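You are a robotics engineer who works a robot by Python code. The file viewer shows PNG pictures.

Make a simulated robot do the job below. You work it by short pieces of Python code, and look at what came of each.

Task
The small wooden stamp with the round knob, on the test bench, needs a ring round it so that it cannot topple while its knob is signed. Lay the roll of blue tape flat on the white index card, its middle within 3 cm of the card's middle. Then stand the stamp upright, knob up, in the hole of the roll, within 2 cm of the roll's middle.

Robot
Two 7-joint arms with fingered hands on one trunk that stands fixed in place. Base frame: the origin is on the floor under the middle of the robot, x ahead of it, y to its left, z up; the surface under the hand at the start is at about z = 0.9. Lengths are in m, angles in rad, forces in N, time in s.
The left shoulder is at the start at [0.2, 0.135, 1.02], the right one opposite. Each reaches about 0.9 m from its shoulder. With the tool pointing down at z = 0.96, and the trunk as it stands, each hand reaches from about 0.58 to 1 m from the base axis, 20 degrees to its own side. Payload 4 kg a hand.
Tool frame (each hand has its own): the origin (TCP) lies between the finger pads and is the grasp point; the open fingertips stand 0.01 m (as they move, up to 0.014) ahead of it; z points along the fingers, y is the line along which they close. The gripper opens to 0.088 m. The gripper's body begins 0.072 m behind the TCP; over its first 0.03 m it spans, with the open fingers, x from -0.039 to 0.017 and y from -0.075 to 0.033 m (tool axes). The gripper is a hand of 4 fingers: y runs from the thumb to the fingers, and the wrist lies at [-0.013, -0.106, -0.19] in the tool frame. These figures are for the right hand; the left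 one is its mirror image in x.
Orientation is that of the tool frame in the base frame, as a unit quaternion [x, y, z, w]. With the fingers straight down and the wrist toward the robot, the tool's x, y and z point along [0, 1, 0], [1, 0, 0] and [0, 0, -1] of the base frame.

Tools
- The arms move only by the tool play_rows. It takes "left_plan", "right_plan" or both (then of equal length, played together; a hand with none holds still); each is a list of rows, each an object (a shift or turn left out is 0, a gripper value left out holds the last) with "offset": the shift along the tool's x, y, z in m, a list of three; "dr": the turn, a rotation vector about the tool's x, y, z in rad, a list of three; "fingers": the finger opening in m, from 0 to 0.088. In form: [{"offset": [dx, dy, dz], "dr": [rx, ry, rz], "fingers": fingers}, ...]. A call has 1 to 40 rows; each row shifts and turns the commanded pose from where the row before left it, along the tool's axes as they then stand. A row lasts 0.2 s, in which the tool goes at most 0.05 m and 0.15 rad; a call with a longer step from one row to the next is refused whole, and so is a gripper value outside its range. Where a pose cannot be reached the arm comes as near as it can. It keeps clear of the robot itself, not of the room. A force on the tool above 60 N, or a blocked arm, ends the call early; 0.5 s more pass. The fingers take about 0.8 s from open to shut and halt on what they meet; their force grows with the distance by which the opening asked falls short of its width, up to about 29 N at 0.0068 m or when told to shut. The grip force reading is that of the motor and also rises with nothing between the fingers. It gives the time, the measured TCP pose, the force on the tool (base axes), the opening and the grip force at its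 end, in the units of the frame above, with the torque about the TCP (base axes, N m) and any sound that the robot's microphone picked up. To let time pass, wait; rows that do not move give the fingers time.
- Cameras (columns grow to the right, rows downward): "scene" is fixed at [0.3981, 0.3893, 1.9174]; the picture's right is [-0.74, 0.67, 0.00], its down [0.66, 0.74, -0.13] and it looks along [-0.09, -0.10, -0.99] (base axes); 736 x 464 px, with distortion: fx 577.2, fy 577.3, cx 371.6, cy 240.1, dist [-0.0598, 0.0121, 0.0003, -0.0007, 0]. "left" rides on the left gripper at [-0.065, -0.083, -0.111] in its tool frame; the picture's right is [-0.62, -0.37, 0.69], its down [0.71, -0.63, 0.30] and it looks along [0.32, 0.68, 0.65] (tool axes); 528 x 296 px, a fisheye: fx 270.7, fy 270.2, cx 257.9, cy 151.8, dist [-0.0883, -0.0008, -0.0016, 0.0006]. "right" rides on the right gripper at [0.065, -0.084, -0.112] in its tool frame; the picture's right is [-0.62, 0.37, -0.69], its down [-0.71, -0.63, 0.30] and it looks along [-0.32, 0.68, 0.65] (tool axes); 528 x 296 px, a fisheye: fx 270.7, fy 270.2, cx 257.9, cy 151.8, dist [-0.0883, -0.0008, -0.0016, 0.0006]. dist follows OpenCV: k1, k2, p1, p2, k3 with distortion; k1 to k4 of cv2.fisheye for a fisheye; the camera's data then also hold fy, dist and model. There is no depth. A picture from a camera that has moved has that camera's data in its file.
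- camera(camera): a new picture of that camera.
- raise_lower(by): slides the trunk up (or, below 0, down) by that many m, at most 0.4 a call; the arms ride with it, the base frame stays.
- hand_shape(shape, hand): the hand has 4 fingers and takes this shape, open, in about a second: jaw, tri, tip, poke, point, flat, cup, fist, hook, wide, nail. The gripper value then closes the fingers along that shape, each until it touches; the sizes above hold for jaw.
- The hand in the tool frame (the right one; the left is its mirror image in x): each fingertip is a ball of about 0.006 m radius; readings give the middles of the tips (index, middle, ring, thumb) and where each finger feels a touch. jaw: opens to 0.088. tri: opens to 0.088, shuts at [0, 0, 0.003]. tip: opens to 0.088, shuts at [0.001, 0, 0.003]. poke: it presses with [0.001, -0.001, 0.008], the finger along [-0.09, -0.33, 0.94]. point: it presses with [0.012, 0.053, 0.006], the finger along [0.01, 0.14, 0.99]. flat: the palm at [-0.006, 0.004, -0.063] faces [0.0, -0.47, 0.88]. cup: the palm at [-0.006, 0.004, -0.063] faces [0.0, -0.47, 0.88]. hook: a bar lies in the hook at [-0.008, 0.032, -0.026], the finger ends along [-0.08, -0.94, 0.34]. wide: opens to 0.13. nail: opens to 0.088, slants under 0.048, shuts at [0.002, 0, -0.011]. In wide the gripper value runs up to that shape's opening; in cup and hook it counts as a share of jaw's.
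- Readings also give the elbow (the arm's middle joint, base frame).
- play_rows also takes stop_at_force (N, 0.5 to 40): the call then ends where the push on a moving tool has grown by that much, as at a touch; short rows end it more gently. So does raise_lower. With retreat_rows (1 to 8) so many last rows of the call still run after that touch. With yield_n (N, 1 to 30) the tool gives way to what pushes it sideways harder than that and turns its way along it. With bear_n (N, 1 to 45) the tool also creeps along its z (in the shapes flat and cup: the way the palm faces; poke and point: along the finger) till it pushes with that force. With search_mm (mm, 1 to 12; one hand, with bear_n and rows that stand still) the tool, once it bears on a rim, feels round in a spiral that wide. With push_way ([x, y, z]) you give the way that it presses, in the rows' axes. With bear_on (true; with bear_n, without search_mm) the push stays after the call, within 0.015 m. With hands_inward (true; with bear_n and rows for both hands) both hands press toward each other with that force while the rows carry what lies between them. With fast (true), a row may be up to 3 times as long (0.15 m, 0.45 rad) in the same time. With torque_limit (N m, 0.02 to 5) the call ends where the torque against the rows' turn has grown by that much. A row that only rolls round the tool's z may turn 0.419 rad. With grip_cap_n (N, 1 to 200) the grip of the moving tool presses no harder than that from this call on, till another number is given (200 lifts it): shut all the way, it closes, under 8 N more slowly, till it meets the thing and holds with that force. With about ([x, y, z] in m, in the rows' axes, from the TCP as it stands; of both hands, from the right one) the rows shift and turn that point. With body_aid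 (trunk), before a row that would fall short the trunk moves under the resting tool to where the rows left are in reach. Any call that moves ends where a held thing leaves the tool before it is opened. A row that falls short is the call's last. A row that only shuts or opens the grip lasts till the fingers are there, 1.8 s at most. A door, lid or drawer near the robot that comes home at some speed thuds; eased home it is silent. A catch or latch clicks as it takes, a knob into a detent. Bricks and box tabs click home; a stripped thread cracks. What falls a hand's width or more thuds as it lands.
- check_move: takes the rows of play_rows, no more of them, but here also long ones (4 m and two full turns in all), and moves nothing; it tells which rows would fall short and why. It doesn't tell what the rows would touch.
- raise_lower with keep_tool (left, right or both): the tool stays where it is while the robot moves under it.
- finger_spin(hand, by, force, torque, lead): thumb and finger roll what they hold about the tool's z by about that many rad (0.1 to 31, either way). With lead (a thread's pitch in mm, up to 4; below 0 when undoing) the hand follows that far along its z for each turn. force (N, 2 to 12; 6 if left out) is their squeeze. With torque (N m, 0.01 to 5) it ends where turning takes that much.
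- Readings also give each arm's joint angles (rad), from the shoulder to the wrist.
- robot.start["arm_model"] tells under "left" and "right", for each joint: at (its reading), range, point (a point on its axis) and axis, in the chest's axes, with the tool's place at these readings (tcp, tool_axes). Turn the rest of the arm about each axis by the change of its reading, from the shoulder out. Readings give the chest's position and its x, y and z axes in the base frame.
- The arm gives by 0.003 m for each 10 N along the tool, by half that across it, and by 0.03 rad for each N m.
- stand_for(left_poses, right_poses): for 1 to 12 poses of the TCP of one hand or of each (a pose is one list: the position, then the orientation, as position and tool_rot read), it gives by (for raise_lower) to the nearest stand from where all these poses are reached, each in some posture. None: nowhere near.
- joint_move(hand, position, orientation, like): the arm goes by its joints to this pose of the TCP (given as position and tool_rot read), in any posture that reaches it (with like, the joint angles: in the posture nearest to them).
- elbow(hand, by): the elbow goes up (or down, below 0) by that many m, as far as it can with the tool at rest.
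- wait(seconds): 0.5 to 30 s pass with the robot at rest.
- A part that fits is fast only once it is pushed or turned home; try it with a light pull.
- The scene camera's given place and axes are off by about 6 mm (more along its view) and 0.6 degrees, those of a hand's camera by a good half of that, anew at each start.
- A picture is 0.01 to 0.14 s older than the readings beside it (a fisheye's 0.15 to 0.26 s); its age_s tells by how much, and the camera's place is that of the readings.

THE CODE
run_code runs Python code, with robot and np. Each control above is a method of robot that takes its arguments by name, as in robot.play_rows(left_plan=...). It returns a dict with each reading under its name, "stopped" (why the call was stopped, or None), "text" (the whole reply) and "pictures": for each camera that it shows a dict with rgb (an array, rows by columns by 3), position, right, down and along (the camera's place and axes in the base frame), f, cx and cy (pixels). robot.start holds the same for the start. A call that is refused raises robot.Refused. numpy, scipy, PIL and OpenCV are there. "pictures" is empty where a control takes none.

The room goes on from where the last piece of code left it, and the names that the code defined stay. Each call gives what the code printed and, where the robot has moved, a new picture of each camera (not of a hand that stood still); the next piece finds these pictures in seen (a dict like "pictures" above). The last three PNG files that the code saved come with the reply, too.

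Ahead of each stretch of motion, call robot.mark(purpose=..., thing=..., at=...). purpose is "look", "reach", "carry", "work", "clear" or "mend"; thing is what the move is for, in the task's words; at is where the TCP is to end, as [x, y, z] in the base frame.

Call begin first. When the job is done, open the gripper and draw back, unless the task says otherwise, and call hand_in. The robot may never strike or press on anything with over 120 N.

Request:
begin()

```text
The code runs in /workdir/runs/start0.
time: 0.0
left_position: [0.3969, 0.4312, 1.1871]
left_tool_rot: [0.707, 0.707, 0.0, -0.001]
left_ft_force: [0.2, 0.0, -0.2]
left_wrist_torque: [0.0, 0.02, -0.01]
left_width: 0.0876
left_gripper_force: 0.0
left_shape: jaw
left_fingertips: [[-0.0051, 0.0487, 0.0025], [0.0097, 0.0498, 0.003], [0.0235, 0.0497, 0.0004], [0.0, -0.05, 0.0009]]
left_joint angles: [1.042, -0.106, -0.218, 1.806, 0.618, 1.278, -1.396]
left_elbow: [0.192, 0.1372, 1.3825]
right_position: [0.5766, 0.0166, 1.1363]
right_tool_rot: [0.707, 0.707, -0.001, 0.0]
right_ft_force: [-0.3, 0.1, -0.1]
right_wrist_torque: [0.06, 0.04, -0.03]
right_width: 0.0874
right_gripper_force: 0.1
right_shape: jaw
right_fingertips: [[0.0051, 0.0488, 0.0024], [-0.0087, 0.0498, 0.0032], [-0.0228, 0.0498, 0.0006], [0.0, -0.05, 0.0004]]
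right_joint angles: [-0.429, -0.141, 0.044, 2.0, -0.412, 0.737, 0.703]
right_elbow: [0.1851, -0.1412, 1.3852]
trunk travel left (down, up): [-0.475, 0.295]
chest position: [0.1998, -0.0003, 1.0191]
chest axes: [[1.0, 0.0, -0.001], [0.0, 1.0, -0.0002], [0.001, 0.0002, 1.0]]
at 0 s; pictures: scene, right, left
```

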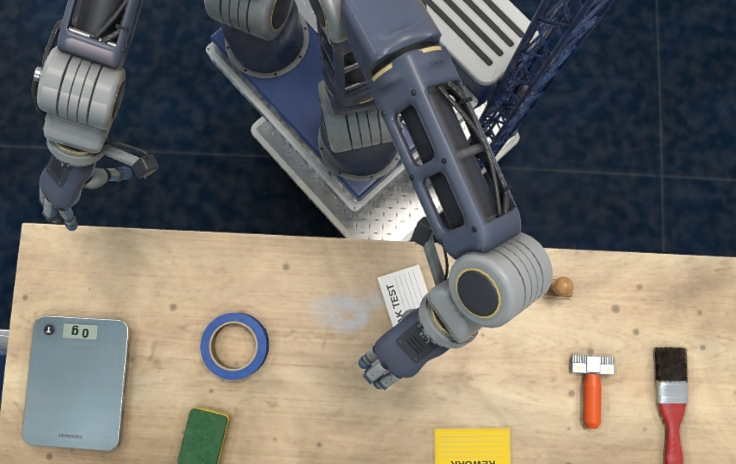

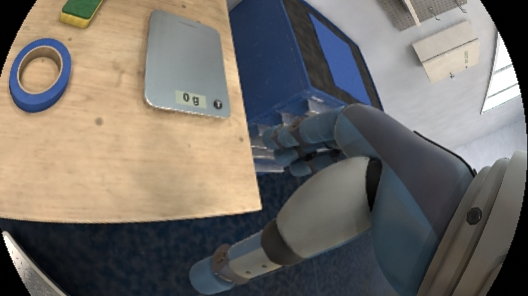

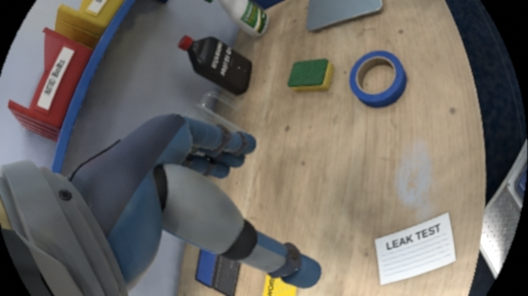

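```python
import numpy as np, cv2
from PIL import Image
from scipy.spatial.transform import Rotation as R
S=robot.start
print(S.keys())
P=S['pictures']
for k,v in P.items():
    print(k,{a:(b if a!='rgb' else b.shape) for a,b in v.items()})
print(S['arm_model'])
def up(img,name,s=3,box=None):
    if box: img=img[box[1]:box[3],box[0]:box[2]]
    Image.fromarray(cv2.resize(img,None,fx=s,fy=s,interpolation=cv2.INTER_CUBIC)).save(name)
up(P['scene']['rgb'],'s0.png',2)
up(P['left']['rgb'],'l0.png',3)
up(P['right']['rgb'],'r0.png',3)
```

```text
dict_keys(['stopped', 'text', 'time', 'left_position', 'left_tool_rot', 'left_ft_force', 'left_wrist_torque', 'left_width', 'left_gripper_force', 'left_shape', 'left_fingertips', 'left_joint angles', 'left_elbow', 'right_position', 'right_tool_rot', 'right_ft_force', 'right_wrist_torque', 'right_width', 'right_gripper_force', 'right_shape', 'right_fingertips', 'right_joint angles', 'right_elbow', 'trunk travel left (down, up)', 'chest position', 'chest axes', 'pictures', 'arm_model'])
scene {'position': array([0.3981, 0.3893, 1.9174]), 'right': array([-0.7433,  0.6689,  0.    ]), 'down': array([ 0.6628,  0.7365, -0.1348]), 'along': array([-0.0902, -0.1002, -0.9909]), 'f': 577.2, 'cx': 371.6, 'cy': 240.1, 'fy': 577.3, 'dist': array([-0.0598,  0.0121,  0.0003, -0.0007,  0.    ]), 'model': 'radial', 'age_s': 0.113, 'rgb': (464, 736, 3)}
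right {'position': array([0.4923, 0.0835, 1.2494]), 'right': array([ 0.3697, -0.6195,  0.6925]), 'down': array([-0.6306, -0.7147, -0.3027]), 'along': array([ 0.6824, -0.3247, -0.6549]), 'f': 270.7, 'cx': 257.9, 'cy': 151.8, 'fy': 270.2, 'dist': array([-0.0883, -0.0008, -0.0016,  0.0006]), 'model': 'fisheye', 'age_s': 0.211, 'rgb': (296, 528, 3)}
left {'position': array([0.3148, 0.3649, 1.296 ]), 'right': array([-0.3694, -0.6197, -0.6926]), 'down': array([-0.6302,  0.7147, -0.3032]), 'along': array([ 0.6829,  0.3244, -0.6545]), 'f': 270.7, 'cx': 257.9, 'cy': 151.8, 'fy': 270.2, 'dist': array([-0.0883, -0.0008, -0.0016,  0.0006]), 'model': 'fisheye', 'age_s': 0.212, 'rgb': (296, 528, 3)}
{'left': {'at': [1.04196, -0.10716, -0.21834, 1.80676, 0.6175, 1.27723, -1.39609], 'range': [[-2.16421, 2.16421], [-1.46608, 2.05949], [-2.56563, 2.56563], [0.03491, 2.56563], [-2.86234, 2.86234], [-2.00713, 2.00713], [-3.00197, 3.00197]], 'point': [[-0.0009, 0.1348, -0.1495], [-0.001, 0.1348, 0.0005], [-0.0069, 0.1248, 0.108], [-0.0096, 0.1365, 0.3627], [0.0225, 0.2377, 0.386], [0.0892, 0.4426, 0.3577], [0.1314, 0.4426, 0.3018]], 'axis': [[-0.001, -0.0002, 1.0], [-0.8634, 0.5046, -0.0007], [0.0549, 0.0926, -0.9942], [-0.9515, 0.3067, -0.024], [-0.3071, -0.9427, 0.1304], [-0.7859, 0.1739, -0.5934], [-0.6026, -0.0002, 0.798]], 'slides': [False, False, False, False, False, False, False], 'tcp': [0.1953, 0.43, 0.168], 'tool_axes': [[0.0, 1.0, 0.0002], [1.0, 0.0, 0.001], [0.001, 0.0002, -1.0]]}, 'right': {'at': [-0.42918, -0.1412, 0.04363, 1.99927, -0.4119, 0.73653, 0.70407], 'range': [[-2.16421, 2.16421], [-1.46608, 2.05949], [-2.56563, 2.56563], [0.03491, 2.56563], [-2.86234, 2.86234], [-2.00713, 2.00713], [-3.00197, 3.00197]], 'point': [[-0.0009, -0.1352, -0.1496], [-0.001, -0.1352, 0.0004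], [-0.0149, -0.1416, 0.1075], [-0.0149, -0.1397, 0.3624], [0.0818, -0.0903, 0.3691], [0.2676, 0.0042, 0.3076], [0.3098, 0.0042, 0.2518]], 'axis': [[0.001, 0.0002, -1.0], [-0.4161, 0.9093, -0.0002], [-0.1289, -0.0588, 0.9899], [-0.455, 0.8904, -0.0064], [0.855, 0.4349, -0.2826], [-0.5166, 0.7623, -0.39], [0.6026, 0.0001, -0.7981]], 'slides': [False, False, False, False, False, False, False], 'tcp': [0.3737, 0.0169, 0.1179], 'tool_axes': [[0.0001, 1.0, 0.0002], [1.0, -0.0001, 0.001], [0.001, 0.0002, -1.0]]}}
at 0 s; pictures: s0.png, l0.png, r0.png
```

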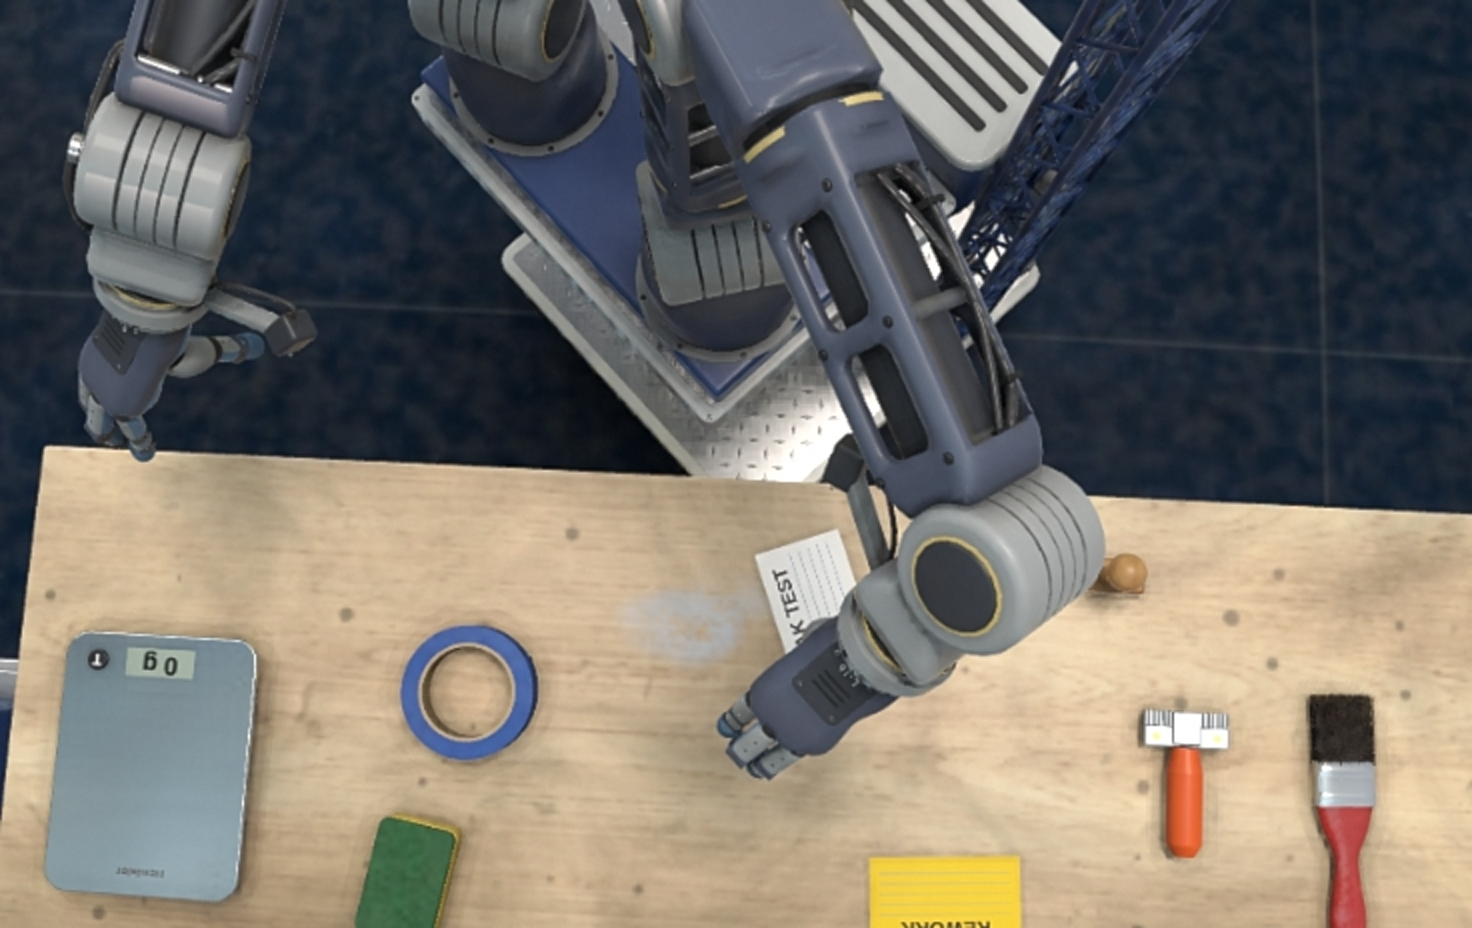

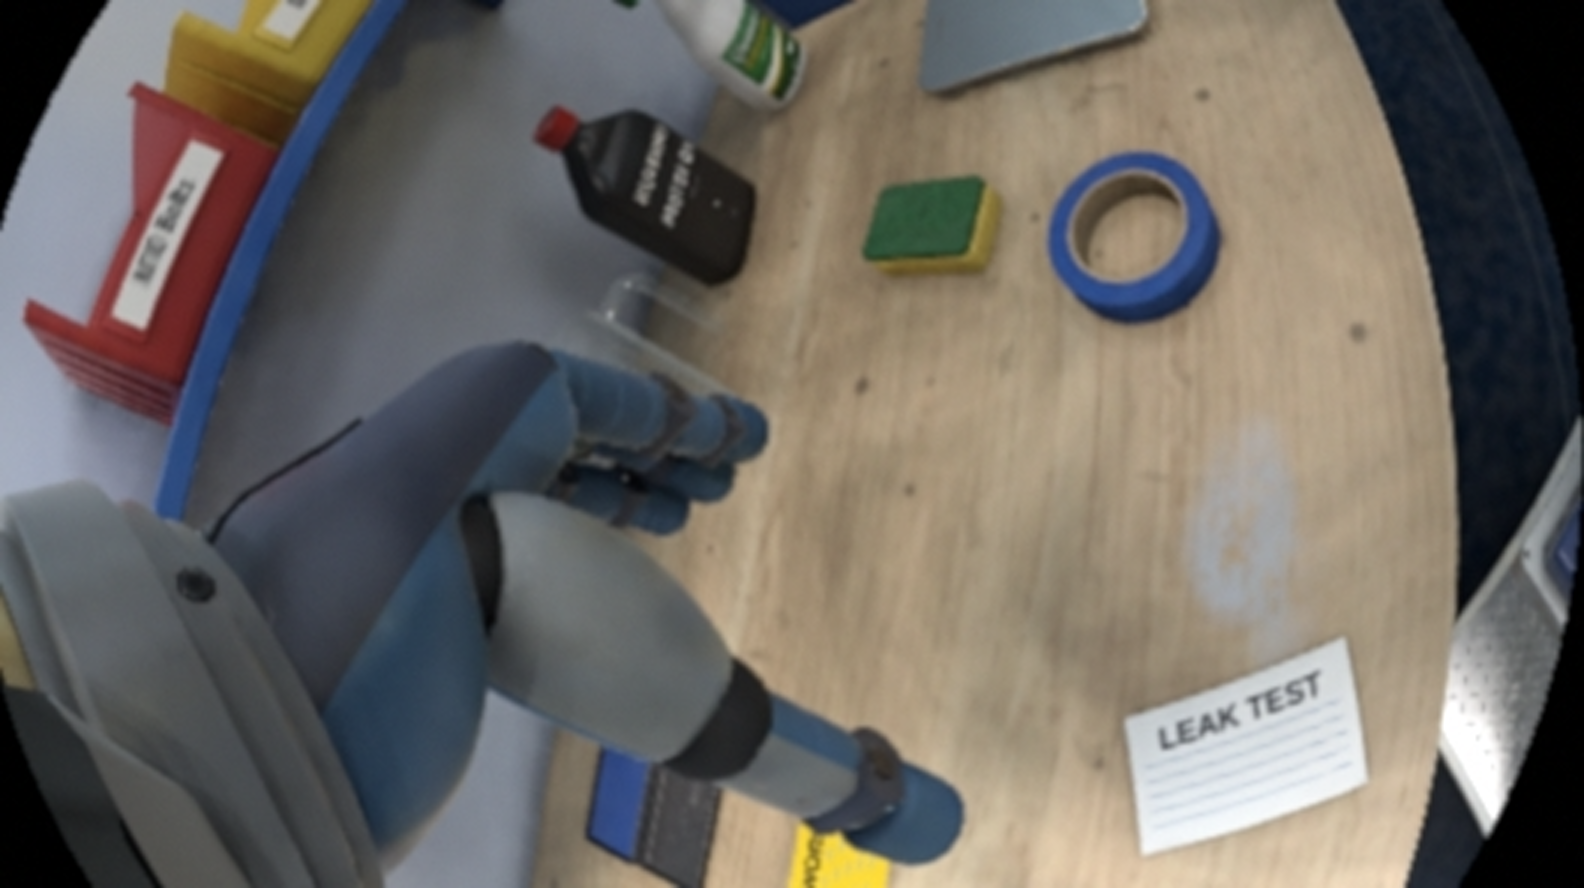

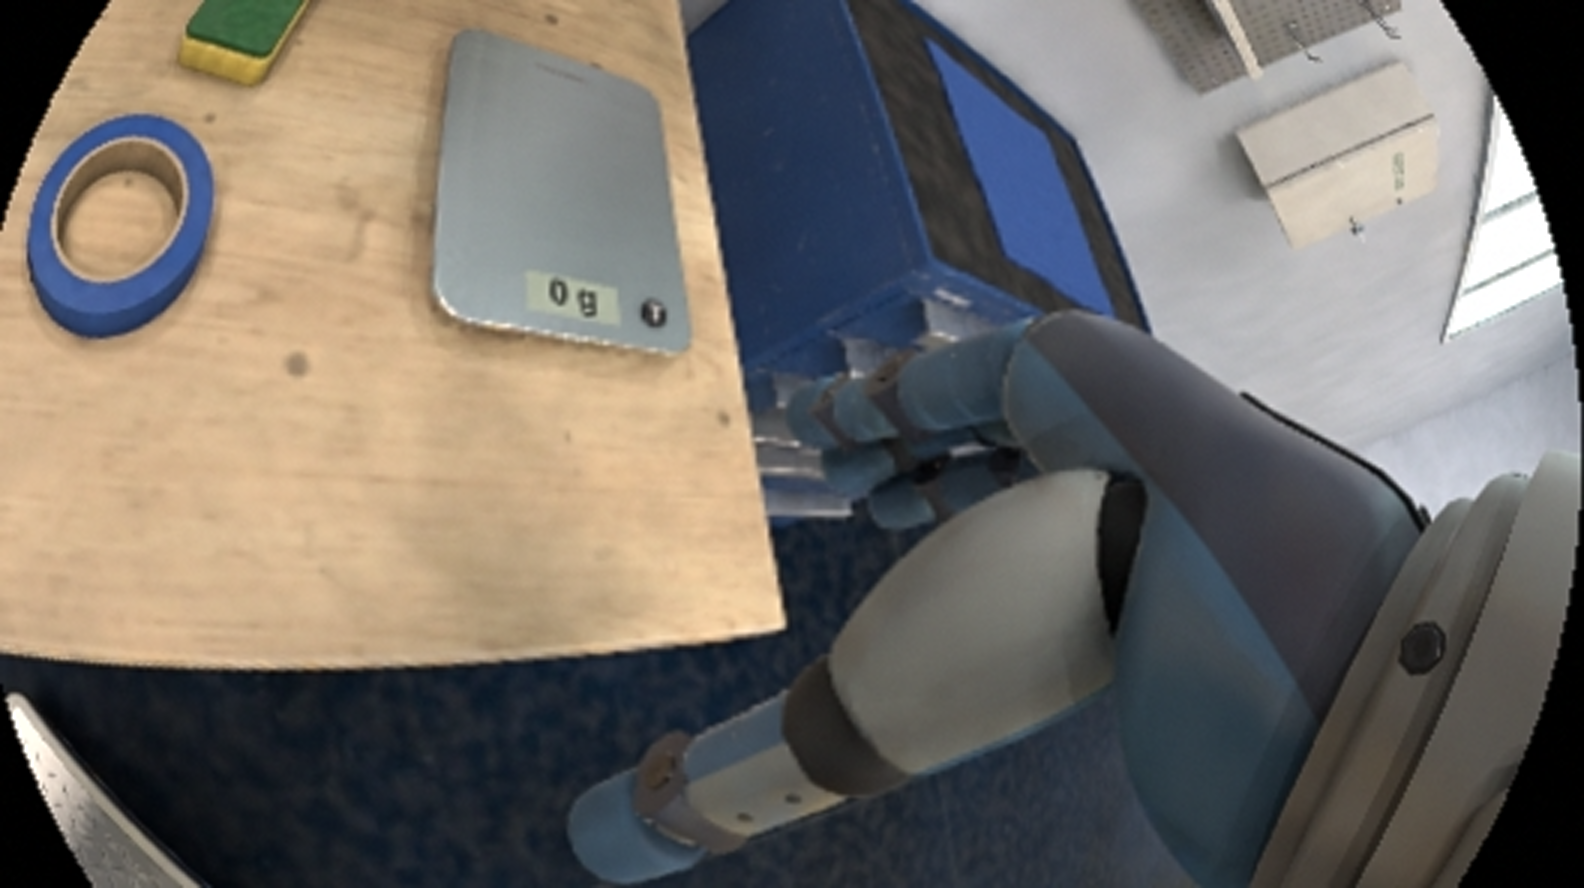

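```python
def K(c): return np.array([[c['f'],0,c['cx']],[0,c['fy'],c['cy']],[0,0,1.]])
def Rc(c): return np.array([c['right'],c['down'],c['along']]).T
def ray(c,u,v):
    p=np.array([[[u,v]]],float)
    if c['model']=='fisheye':
        x=(u-c['cx'])/c['f']; y=(v-c['cy'])/c['fy']; td=np.hypot(x,y); k=c['dist']; t=td
        for _ in range(30):
            f=t*(1+k[0]*t**2+k[1]*t**4+k[2]*t**6+k[3]*t**8)-td
            df=1+3*k[0]*t**2+5*k[1]*t**4+7*k[2]*t**6+9*k[3]*t**8
            t-=f/df
        d=np.array([np.sin(t)*x/max(td,1e-9),np.sin(t)*y/max(td,1e-9),np.cos(t)])
    else:
        q=cv2.undistortPoints(p,K(c),np.array(c['dist'],float))[0,0]; d=np.array([q[0],q[1],1.])
    d=Rc(c)@d
    return d/np.linalg.norm(d)
def onz(c,u,v,z):
    d=ray(c,u,v); o=np.array(c['position']); return o+d*(z-o[2])/d[2]
def proj(c,X):
    X=np.atleast_2d(np.array(X,float)); q=(X-np.array(c['position']))@Rc(c)
    if c['model']=='fisheye':
        r=np.hypot(q[:,0],q[:,1]); t=np.arctan2(r,q[:,2]); k=c['dist']
        td=t*(1+k[0]*t**2+k[1]*t**4+k[2]*t**6+k[3]*t**8)
        return np.c_[c['cx']+c['f']*td*q[:,0]/r, c['cy']+c['fy']*td*q[:,1]/r]
    return cv2.projectPoints(q,np.zeros(3),np.zeros(3),K(c),np.array(c['dist'],float))[0][:,0]
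def tri(obs):
    A=np.zeros((3,3)); b=np.zeros(3)
    for c,u,v in obs:
        d=ray(c,u,v); M=np.eye(3)-np.outer(d,d); A+=M; b+=M@np.array(c['position'])
    X=np.linalg.solve(A,b)
    return X,[np.round(proj(c,X)[0]-[u,v],1) for c,u,v in obs]
sc,lc,rc=P['scene'],P['left'],P['right']
np.set_printoptions(precision=4,suppress=True)
def h(u,v,s): return ((u+.5)/s-.5,(v+.5)/s-.5)
print('knot a',tri([(sc,*h(346,614,2)),(lc,*h(1203,95,3)),(rc,*h(296,363,3))]))
print('knot b',tri([(sc,*h(572,534,2)),(lc,*h(1358,331,3))]))
print('knot c',tri([(sc,*h(50,595,2)),(rc,*h(723,417,3))]))
print('corner',tri([(sc,*h(45,447,2)),(rc,*h(786,627,3))]))
print('card a',tri([(sc,*h(755,555,2)),(lc,*h(1345,637,3))]))
print('card b',tri([(sc,*h(837,530,2)),(lc,*h(1368,781,3))]))
print('knot d',tri([(sc,*h(422,781,2)),(lc,*h(1035,216,3)),(rc,*h(210,118,3))]))
up(sc['rgb'],'a.png',10,(520,255,600,315))
up(sc['rgb'],'b.png',10,(190,300,280,390))
up(lc['rgb'],'c.png',10,(340,40,420,120))
```

```text
knot a (array([0.6491, 0.1477, 0.8995]), [array([1.3, 4.6]), array([ 0.7, -2.7]), array([-1.3,  3.3])])
knot b (array([0.4534, 0.2283, 0.907 ]), [array([1.1, 4.3]), array([ 3.6, -2. ])])
knot c (array([ 0.8271, -0.0407,  0.9188]), [array([1.6, 1.1]), array([1.5, 0.8])])
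corner (array([ 0.7538, -0.1512,  0.9133]), [array([1.1, 1.9]), array([1.4, 1.5])])
card a (array([0.3471, 0.3508, 0.9935]), [array([2. , 1.8]), array([ 2.4, -3.1])])
card b (array([0.3004, 0.3756, 1.1034]), [array([-1.8, -0. ]), array([-0.7,  3.6])])
knot d (array([0.6896, 0.2997, 0.9045]), [array([0.3, 3. ]), array([ 0.4, -2.4]), array([-2.3,  2.1])])
at 0 s; pictures: a.png, b.png, c.png
```

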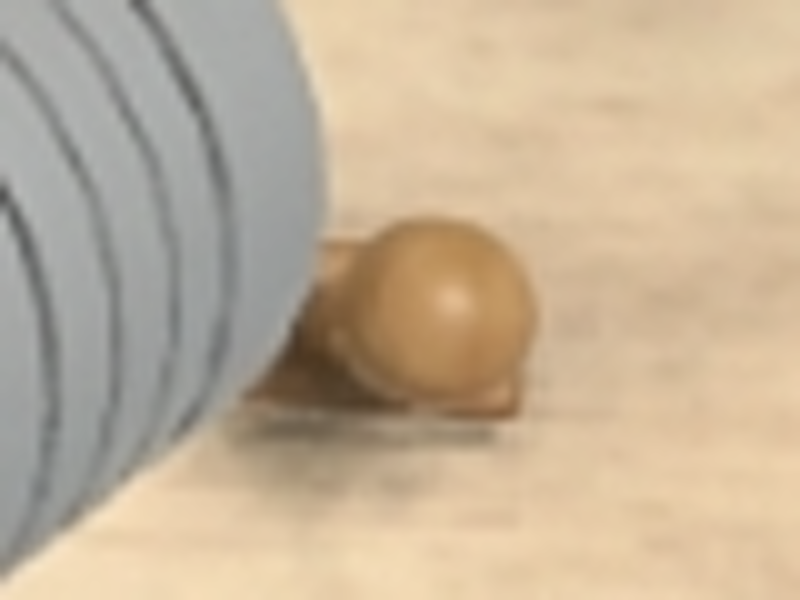

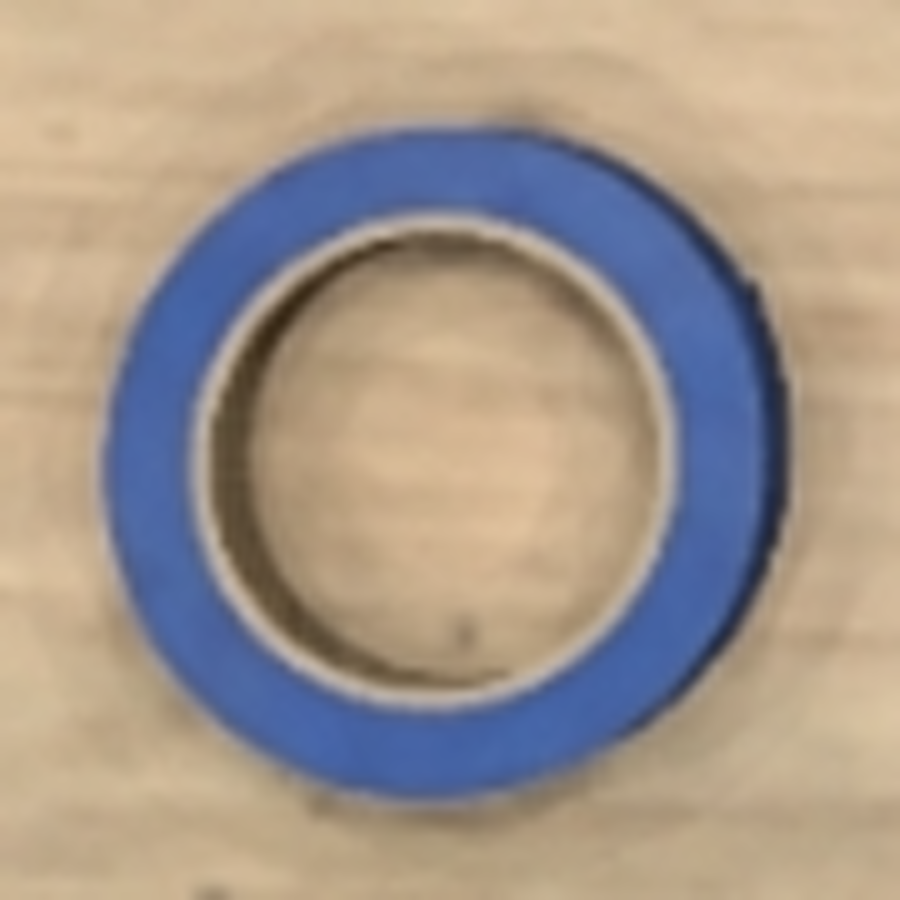

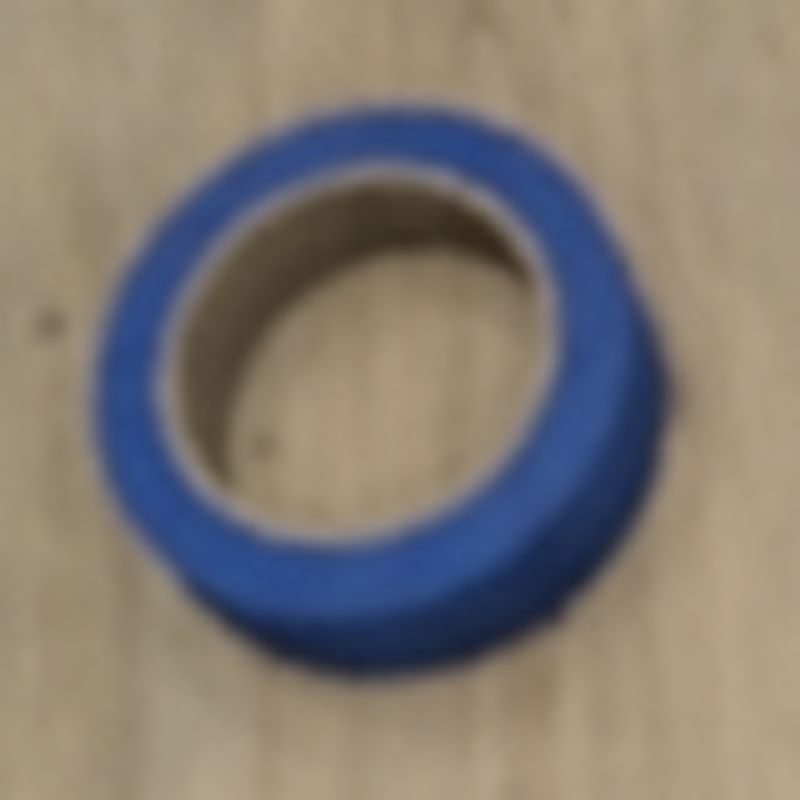

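```python
from scipy.optimize import least_squares
def blob(c,u,v,r=4):
    g=cv2.cvtColor(c['rgb'],cv2.COLOR_RGB2GRAY).astype(float)
    for _ in range(3):
        x0,y0=int(round(u)),int(round(v)); w=g[y0-r:y0+r+1,x0-r:x0+r+1]
        bg=np.percentile(w,70); d=np.clip(bg-w-0.3*(bg-w.min()),0,None)
        yy,xx=np.mgrid[y0-r:y0+r+1,x0-r:x0+r+1]; u,v=(d*xx).sum()/d.sum(),(d*yy).sum()/d.sum()
    return (u,v)
feats={
 'a':{'s':blob(sc,*h(346,614,2),5),'l':blob(lc,*h(1203,95,3)),'r':blob(rc,*h(296,363,3),6)},
 'b':{'s':blob(sc,*h(572,534,2),5),'l':blob(lc,*h(1358,331,3),5)},
 'c':{'s':blob(sc,*h(50,595,2)),'r':blob(rc,*h(723,417,3))},
 'd':{'s':blob(sc,*h(422,781,2),3),'l':blob(lc,*h(1035,216,3),3),'r':blob(rc,*h(210,118,3),3)},
 'e':{'s':blob(sc,236,363,2),'l':blob(lc,366,84,2),'r':blob(rc,*h(129,182,3),2)},
 'f':{'s':blob(sc,*h(638,889,2)),'l':blob(lc,*h(909,490,3))},
 'g':{'s':blob(sc,*h(98,913,2)),'r':blob(rc,*h(551,19,3))},
 'corner':{'s':h(45,447,2),'r':h(786,627,3)},
 'ca':{'s':h(755,555,2),'l':h(1345,637,3)},
 'cb':{'s':h(837,530,2),'l':h(1368,781,3)},
}
cams={'s':sc,'l':lc,'r':rc}
def adj(c,p):
    c=dict(c); M=R.from_rotvec(p[3:6]).as_matrix()@Rc(c)
    c['position']=np.array(c['position'])+p[:3]; c['right'],c['down'],c['along']=M.T; return c
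names=list(feats)
x0=np.r_[np.zeros(18),0.9,np.concatenate([onz(sc,*feats[n]['s'],0.9)[:2] for n in names])]
sig={'s':np.r_[[.005]*3,[.007]*3],'l':np.r_[[.003]*3,[.005]*3],'r':np.r_[[.003]*3,[.005]*3]}
def res(x):
    cs={k:adj(cams[k],x[6*i:6*i+6]) for i,k in enumerate('slr')}; r=[]
    for j,n in enumerate(names):
        X=[*x[19+2*j:21+2*j],x[18]]
        for k,uv in feats[n].items(): r+=list((proj(cs[k],X)[0]-uv)/0.4)
    for i,k in enumerate('slr'): r+=list(x[6*i:6*i+6]/sig[k])
    return np.array(r)
o=least_squares(res,x0,loss='soft_l1'); x=o.x
print(x[:18].reshape(3,6),x[18]); print(np.round(res(x),1))
cov=np.linalg.inv(o.jac.T@o.jac); print('sd',np.sqrt(np.diag(cov))[18:23])
C0={k:adj(cams[k],x[6*i:6*i+6]) for i,k in enumerate('slr')}; zt=x[18]; xb=x.copy()
for j,n in enumerate(names): print(n,x[19+2*j:21+2*j])
card=np.array([onz(C0['l'],*h(u,v,3),zt) for u,v in [(1345,637),(1368,781),(1143,856),(1125,718)]])
print(card,card.mean(0),[np.linalg.norm(card[i]-card[(i+1)%4]) for i in range(4)])
print('tape top',tri([(C0['s'],190+(436+.5)/10-.5,300+(462+.5)/10-.5),(C0['l'],340+(362+.5)/10-.5,40+(354+.5)/10-.5),(C0['r'],*h(120,210,3))]))
for z in (0.92,0.925,0.93):
    print(z,[onz(C0['s'],190+u/10-.45,300+v/10-.45,z) for u,v in [(102,462),(767,462),(436,125),(436,800),(210,462),(660,462)]])
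for z in (0.95,0.96,0.97,0.98): print('knob',onz(C0['s'],520+44.0-.45,255+31.2-.45,z))
print('base corner',onz(C0['s'],520+52.2-.45,255+41.2-.45,0.92),onz(C0['s'],520+33-.45,255+24.2-.45,0.92),onz(C0['s'],520+24.5-.45,255+40.4-.45,0.92))
```

```text
[[ 0.008   0.0023 -0.0038  0.0042 -0.0018 -0.0038]
 [-0.0046 -0.      0.0119 -0.0062  0.0003  0.0024]
 [ 0.001  -0.0007 -0.0023 -0.0007  0.0001 -0.0009]] 0.9012654990596548
[ 0.4  0.  -0.6 -0.5  0.   0.3  0.6  0.2  0.1 -0.6 -0.  -0.2 -0.  -0.2
 -0.2 -0.2 -0.5 -0.3 -0.6 -0.1 -0.8  0.8  6.8  0.5 -0.3 -0.1 -0.4 -0.
 -0.   0.5  1.6  0.8 35.4 39.6 -0.1 -1.2 -0.3 -1.1 -0.4  0.3  0.3  0.3
 -0.1 -0.5 -0.5 -0.   1.6  0.5 -0.8  0.6 -0.3 -0.5 -1.5 -0.   4.  -1.2
  0.1  0.5  0.3 -0.2 -0.8 -0.1  0.  -0.2]
sd [0.0065 0.0038 0.0029 0.0033 0.0027]
a [0.6528 0.1472]
b [0.459  0.2274]
c [ 0.8415 -0.0449]
d [0.6964 0.3011]
e [0.635  0.2959]
f [0.6176 0.4929]
g [0.9792 0.1992]
corner [ 0.7628 -0.1544]
ca [0.3527 0.3493]
cb [0.2839 0.3813]
[[0.353  0.3492 0.9013]
 [0.2836 0.3809 0.9013]
 [0.3363 0.4981 0.9013]
 [0.4074 0.4659 0.9013]] [0.3451 0.4235 0.9013] [np.float64(0.07625460059651627), np.float64(0.12850705746407826), np.float64(0.0780284953087748), np.float64(0.12868353633980292)]
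tape top (array([0.6142, 0.2714, 0.9201]), [array([-0.4,  0. ]), array([-0. ,  0.1]), array([-0.3,  0.2])])
0.92 [array([0.6563, 0.2335, 0.92  ]), array([0.5716, 0.3097, 0.92  ]), array([0.5765, 0.2285, 0.92  ]), array([0.6506, 0.3147, 0.92  ]), array([0.6425, 0.2459, 0.92  ]), array([0.5852, 0.2975, 0.92  ])]
0.925 [array([0.6551, 0.2343, 0.925 ]), array([0.5708, 0.3101, 0.925 ]), array([0.5756, 0.2293, 0.925 ]), array([0.6494, 0.3151, 0.925 ]), array([0.6413, 0.2467, 0.925 ]), array([0.5843, 0.2979, 0.925 ])]
0.93 [array([0.6538, 0.2351, 0.93  ]), array([0.5699, 0.3105, 0.93  ]), array([0.5748, 0.2302, 0.93  ]), array([0.6481, 0.3155, 0.93  ]), array([0.6401, 0.2474, 0.93  ]), array([0.5834, 0.2984, 0.93  ])]
knob [0.1329 0.5725 0.95  ]
knob [0.1357 0.5706 0.96  ]
knob [0.1385 0.5687 0.97  ]
knob [0.1414 0.5668 0.98  ]
base corner [0.1259 0.6001 0.92  ] [0.1301 0.5564 0.92  ] [0.1607 0.5664 0.92  ]
at 0 s; pictures: none, as the robot has not moved
```

```python
feats.pop('f',None); feats['e'].pop('l',None)
names=list(feats)
x0=np.r_[np.zeros(18),0.9,np.concatenate([onz(sc,*feats[n]['s'],0.9)[:2] for n in names])]
o=least_squares(res,x0,loss='soft_l1'); x=o.x
print(x[:18].reshape(3,6),x[18]); print(np.round(res(x),1))
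C0={k:adj(cams[k],x[6*i:6*i+6]) for i,k in enumerate('slr')}; zt=x[18]; xb=x.copy()
card=np.array([onz(C0['l'],*h(u,v,3),zt) for u,v in [(1345,637),(1368,781),(1143,856),(1125,718)]])
print(card,card.mean(0),[np.linalg.norm(card[i]-card[(i+1)%4]) for i in range(4)])
print('tape top',tri([(C0['s'],190+(436+.5)/10-.5,300+(462+.5)/10-.5),(C0['l'],340+(362+.5)/10-.5,40+(354+.5)/10-.5),(C0['r'],*h(120,210,3))]))
def Ryaw(deg,tilt=0):
    p=np.radians(deg); M=np.array([[-np.sin(p),np.cos(p),0],[np.cos(p),np.sin(p),0],[0,0,-1.]]).T
    return R.from_matrix(M)*R.from_rotvec([np.radians(tilt),0,0])
def rows_from(p0,r0,poses):
    rows=[]; p=np.array(p0,float); r=r0
    for q in poses:
        pp,rr=np.array(q[0],float),q[1]
        row={'offset':list(map(float,r.inv().apply(pp-p))),'dr':list(map(float,(r.inv()*rr).as_rotvec()))}
        if len(q)>2 and q[2] is not None: row['fingers']=float(q[2])
        rows.append(row); p,r=pp,rr
    return rows
pL,rL=np.array(S['left_position']),R.from_quat(S['left_tool_rot'])
tc=np.array([0.613,0.272]); cc=np.array([0.345,0.4235]); st=np.array([0.138,0.57])
def yv(d): return np.array([np.cos(np.radians(d)),np.sin(np.radians(d))])
for y1,y2,y3,y4 in [(10,45,80,60),(0,30,60,30),(20,60,90,90),(0,0,45,0)]:
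    a=tc+0.048*yv(y1); b=cc+0.048*yv(y2)
    poses=[([*a,0.99],Ryaw(y1)),([*a,0.912],Ryaw(y1)),([*a,0.97],Ryaw(y1)),([*b,0.97],Ryaw(y2)),([*b,0.912],Ryaw(y2)),([*b,1.03],Ryaw(y2)),([*st,1.03],Ryaw(y3)),([*st,0.955],Ryaw(y3)),([*st,1.01],Ryaw(y3)),([*cc,1.01],Ryaw(y4)),([*cc,0.955],Ryaw(y4)),([*cc,1.1],Ryaw(y4))]
    print((y1,y2,y3,y4),robot.check_move(left_plan=rows_from(pL,rL,poses))['text'])
```

```text
[[ 0.0075  0.0032 -0.0035  0.004  -0.0024 -0.0039]
 [-0.0044 -0.0004  0.0128 -0.0032  0.0004  0.0017]
 [ 0.001  -0.0006 -0.0024 -0.0006 -0.0001 -0.0005]] 0.9008048498939457
[ 0.3 -0.1 -0.4 -0.2  0.1  0.1  0.3  0.3  0.3 -0.4 -0.  -0.2 -0.  -0.2
 -0.5 -0.1 -0.   0.2 -0.3 -0.2 -0.5  0.2 -0.6  0.1  1.6  0.8 35.5 39.7
 -0.1 -1.2 -0.3 -1.  -0.5  0.5  0.5  0.4 -0.  -0.3 -0.3 -0.   1.5  0.6
 -0.7  0.6 -0.3 -0.6 -1.5 -0.1  4.3 -0.6  0.1  0.3  0.3 -0.2 -0.8 -0.1
 -0.  -0.1]
[[0.3533 0.35   0.9008]
 [0.2837 0.3819 0.9008]
 [0.3367 0.4996 0.9008]
 [0.408  0.4671 0.9008]] [0.3454 0.4246 0.9008] [np.float64(0.07651039460755021), np.float64(0.12906901498098633), np.float64(0.078355350853233), np.float64(0.12921260973559412)]
tape top (array([0.6144, 0.2719, 0.9201]), [array([-0.5, -0. ]), array([0.1, 0.2]), array([-0.2, -0.1])])
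(10, 45, 80, 60) left hand would fall short: row 11 (row 11: joint 4 at its end (1 is at the shoulder); short by 0.029 m and 0.0 rad; another posture of the arm reaches the last pose; with body_aid the robot looks for a place from which the rows are in reach)
left fingertips at the last pose, as now bent (base frame): [[0.373, 0.463, 1.098], [0.362, 0.47, 1.097], [0.35, 0.477, 1.1], [0.32, 0.379, 1.099]]
(0, 30, 60, 30) every row is in reach
left fingertips at the last pose, as now bent (base frame): [[0.39, 0.443, 1.098], [0.384, 0.455, 1.097], [0.377, 0.467, 1.1], [0.301, 0.397, 1.099]]
(20, 60, 90, 90) left hand would fall short: row 11 (row 11: joint 4 at its end (1 is at the shoulder); short by 0.02 m and 0.0 rad; another posture of the arm reaches the last pose; with body_aid the robot looks for a place from which the rows are in reach)
left fingertips at the last pose, as now bent (base frame): [[0.35, 0.471, 1.098], [0.336, 0.472, 1.097], [0.322, 0.472, 1.1], [0.345, 0.372, 1.099]]
(0, 0, 45, 0) every row is in reach
left fingertips at the last pose, as now bent (base frame): [[0.394, 0.417, 1.098], [0.395, 0.431, 1.097], [0.395, 0.445, 1.1], [0.295, 0.422, 1.099]]
at 0 s; pictures: scene
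```

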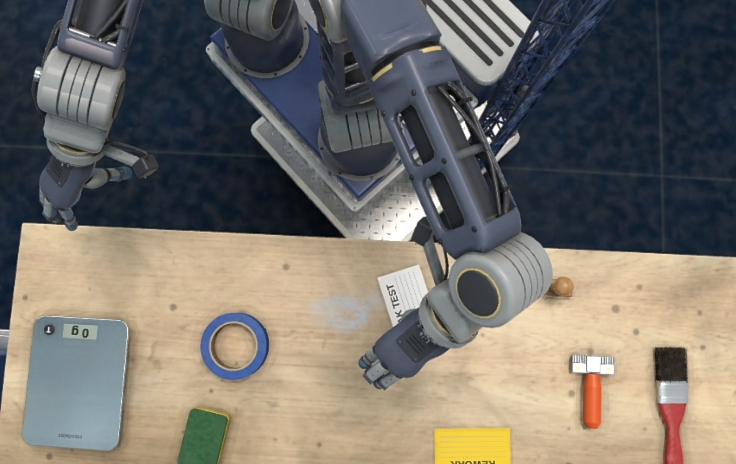

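```python
from scipy.spatial.transform import Slerp
from scipy.interpolate import PchipInterpolator
cur={'p':pL.copy(),'r':rL,'f':0.088}
def path(wps,step=0.035,astep=0.11,f=None,nmin=3,fend=0.8):
    """wps: list of (pos,rot); smooth eased path from the commanded pose"""
    Ps=np.array([cur['p']]+[np.array(w[0],float) for w in wps]); Rs=R.concatenate([cur['r']]+[w[1] for w in wps])
    seg=np.array([max(np.linalg.norm(Ps[i+1]-Ps[i])/step,(Rs[i].inv()*Rs[i+1]).magnitude()/astep,1e-3) for i in range(len(wps))])
    s=np.r_[0,np.cumsum(seg)]; fp=PchipInterpolator(s,Ps,axis=0); fr=Slerp(s,Rs)
    n=max(nmin,int(np.ceil(s[-1]))+2)
    while True:
        v=np.minimum(1,np.minimum(np.arange(1,n+1),np.arange(n,0,-1))/2.5); t=np.clip(np.cumsum(v)/v.sum()*s[-1],0,s[-1])
        poses=[(fp(ti),fr(ti),None if f is None else cur['f']+(f-cur['f'])*min(1,(i+1)/(n*fend))) for i,ti in enumerate(t)]
        rows=rows_from(cur['p'],cur['r'],poses)
        if max(np.linalg.norm(r['offset']) for r in rows)<0.049 and max(np.linalg.norm(r['dr']) for r in rows)<0.148: break
        n+=1
    return rows,poses
def show(r):
    for k in ['stopped','time','left_position','left_tool_rot','left_ft_force','left_wrist_torque','left_width','left_gripper_force','left_fingertips','left_joint angles','left_elbow','chest position']: print(k,r.get(k))
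    for k in r:
        if 'touch' in k or 'sound' in k: print(k,r[k])
def go(wps,f=None,step=0.035,nmin=3,fend=0.8,**kw):
    rows,poses=path(wps,step=step,f=f,nmin=nmin,fend=fend)
    r=robot.play_rows(left_plan=rows,**kw)
    if r['stopped']: cur['p']=np.array(r['left_position']); cur['r']=R.from_quat(r['left_tool_rot'])
    else: cur['p']=np.array(poses[-1][0]); cur['r']=poses[-1][1]
    if f is not None: cur['f']=f
    return r
print('sponge',[onz(C0['s'],*h(u,v,2),0.93) for u,v in [(385,817),(459,828)]])
tc=np.array([0.614,0.272])
a=tc+0.048*yv(0)
robot.mark(purpose='reach',thing='roll of blue tape',at=[*map(float,a),0.912])
r=go([([a[0]-0.05,a[1]+0.03,1.05],Ryaw(0)),([*a,0.975],Ryaw(0))],f=0.05)
print(r['text'])
```

```text
sponge [array([0.7304, 0.306 , 0.93  ]), array([0.6898, 0.3543, 0.93  ])]
time: 3.6
left_position: [0.6631, 0.2714, 0.9766]
left_tool_rot: [0.707, 0.707, 0.0, -0.001]
left_ft_force: [-1.0, 0.5, -1.0]
left_wrist_torque: [0.01, -0.05, 0.03]
left_width: 0.0498
left_gripper_force: 0.0
left_shape: jaw
left_fingertips: [[-0.0049, 0.0305, 0.0032], [0.0093, 0.0306, 0.0033], [0.0232, 0.0311, 0.0004], [-0.0002, -0.0322, 0.003]]
left_joint angles: [0.616, 0.264, 0.253, 2.07, 0.675, 0.269, -0.998]
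left_elbow: [0.3105, 0.2004, 1.3596]
right_position: [0.5763, 0.0167, 1.1364]
right_tool_rot: [0.707, 0.707, -0.001, 0.0]
right_ft_force: [-0.2, -0.4, -0.3]
right_wrist_torque: [-0.02, 0.01, 0.0]
right_width: 0.0874
right_gripper_force: 0.0
right_shape: jaw
right_fingertips: [[0.0051, 0.0488, 0.0024], [-0.0087, 0.0498, 0.0032], [-0.0228, 0.0498, 0.0006], [0.0, -0.05, 0.0004]]
right_joint angles: [-0.429, -0.141, 0.044, 1.998, -0.412, 0.738, 0.705]
right_elbow: [0.1871, -0.1361, 1.385]
left joints allow a turn about the tool's z of: [3.316, -0.175]
trunk travel left (down, up): [-0.475, 0.295]
chest position: [0.2, -0.0003, 1.0191]
chest axes: [[1.0, 0.0, -0.0012], [0.0, 1.0, -0.0002], [0.0012, 0.0002, 1.0]]
at 4 s; pictures: scene, left
```

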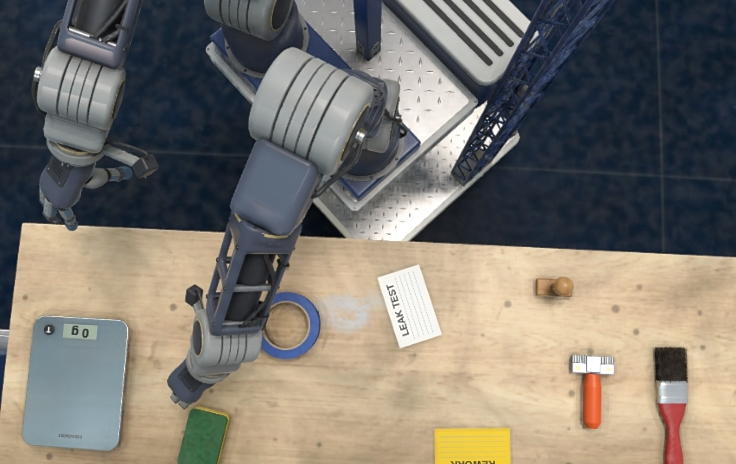

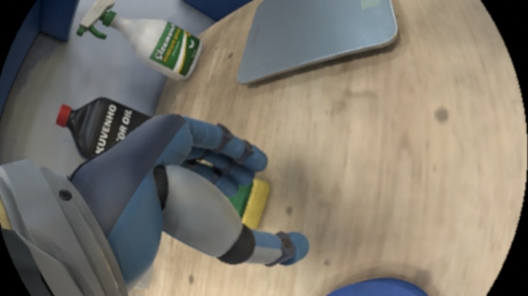

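```python
P1=dict(seen)
s1=robot.camera(camera='scene'); print(s1['time']); s1=s1['pictures']['scene']
l1=robot.camera(camera='left')['pictures']['left']
print({a:b for a,b in l1.items() if a!='rgb'})
up(np.hstack([P1['scene']['rgb'][280:370,245:335],s1['rgb'][280:370,245:335]]),'a.png',8)
up(s1['rgb'],'b.png',6,(365,250,595,360))
up(l1['rgb'],'c.png',3)
```

```text
Traceback (most recent call last):
  File "code6", line 3, in <module>
    s1=robot.camera(camera='scene'); print(s1['time']); s1=s1['pictures']['scene']
                                           ~~^^^^^^^^
KeyError: 'time'
at 4 s; pictures: none, as the robot has not moved
```

```python
print(s1.keys(), s1['text'])
s1=robot.camera(camera='scene')['pictures']['scene']
l1=robot.camera(camera='left')['pictures']['left']
print({a:b for a,b in l1.items() if a!='rgb'})
up(np.hstack([P1['scene']['rgb'][280:370,245:335],s1['rgb'][280:370,245:335]]),'a.png',8)
up(s1['rgb'],'b.png',6,(365,250,595,360))
up(l1['rgb'],'c.png',3)
```

```text
dict_keys(['stopped', 'text', 'taken', 'pictures']) taken
{'position': array([0.581 , 0.206 , 1.0867]), 'right': array([-0.3689, -0.62  , -0.6925]), 'down': array([-0.6308,  0.7141, -0.3033]), 'along': array([ 0.6827,  0.325 , -0.6545]), 'f': 270.7, 'cx': 257.9, 'cy': 151.8, 'fy': 270.2, 'dist': array([-0.0883, -0.0008, -0.0016,  0.0006]), 'model': 'fisheye', 'age_s': 0.223}
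at 4 s; pictures: a.png, b.png, c.png
```

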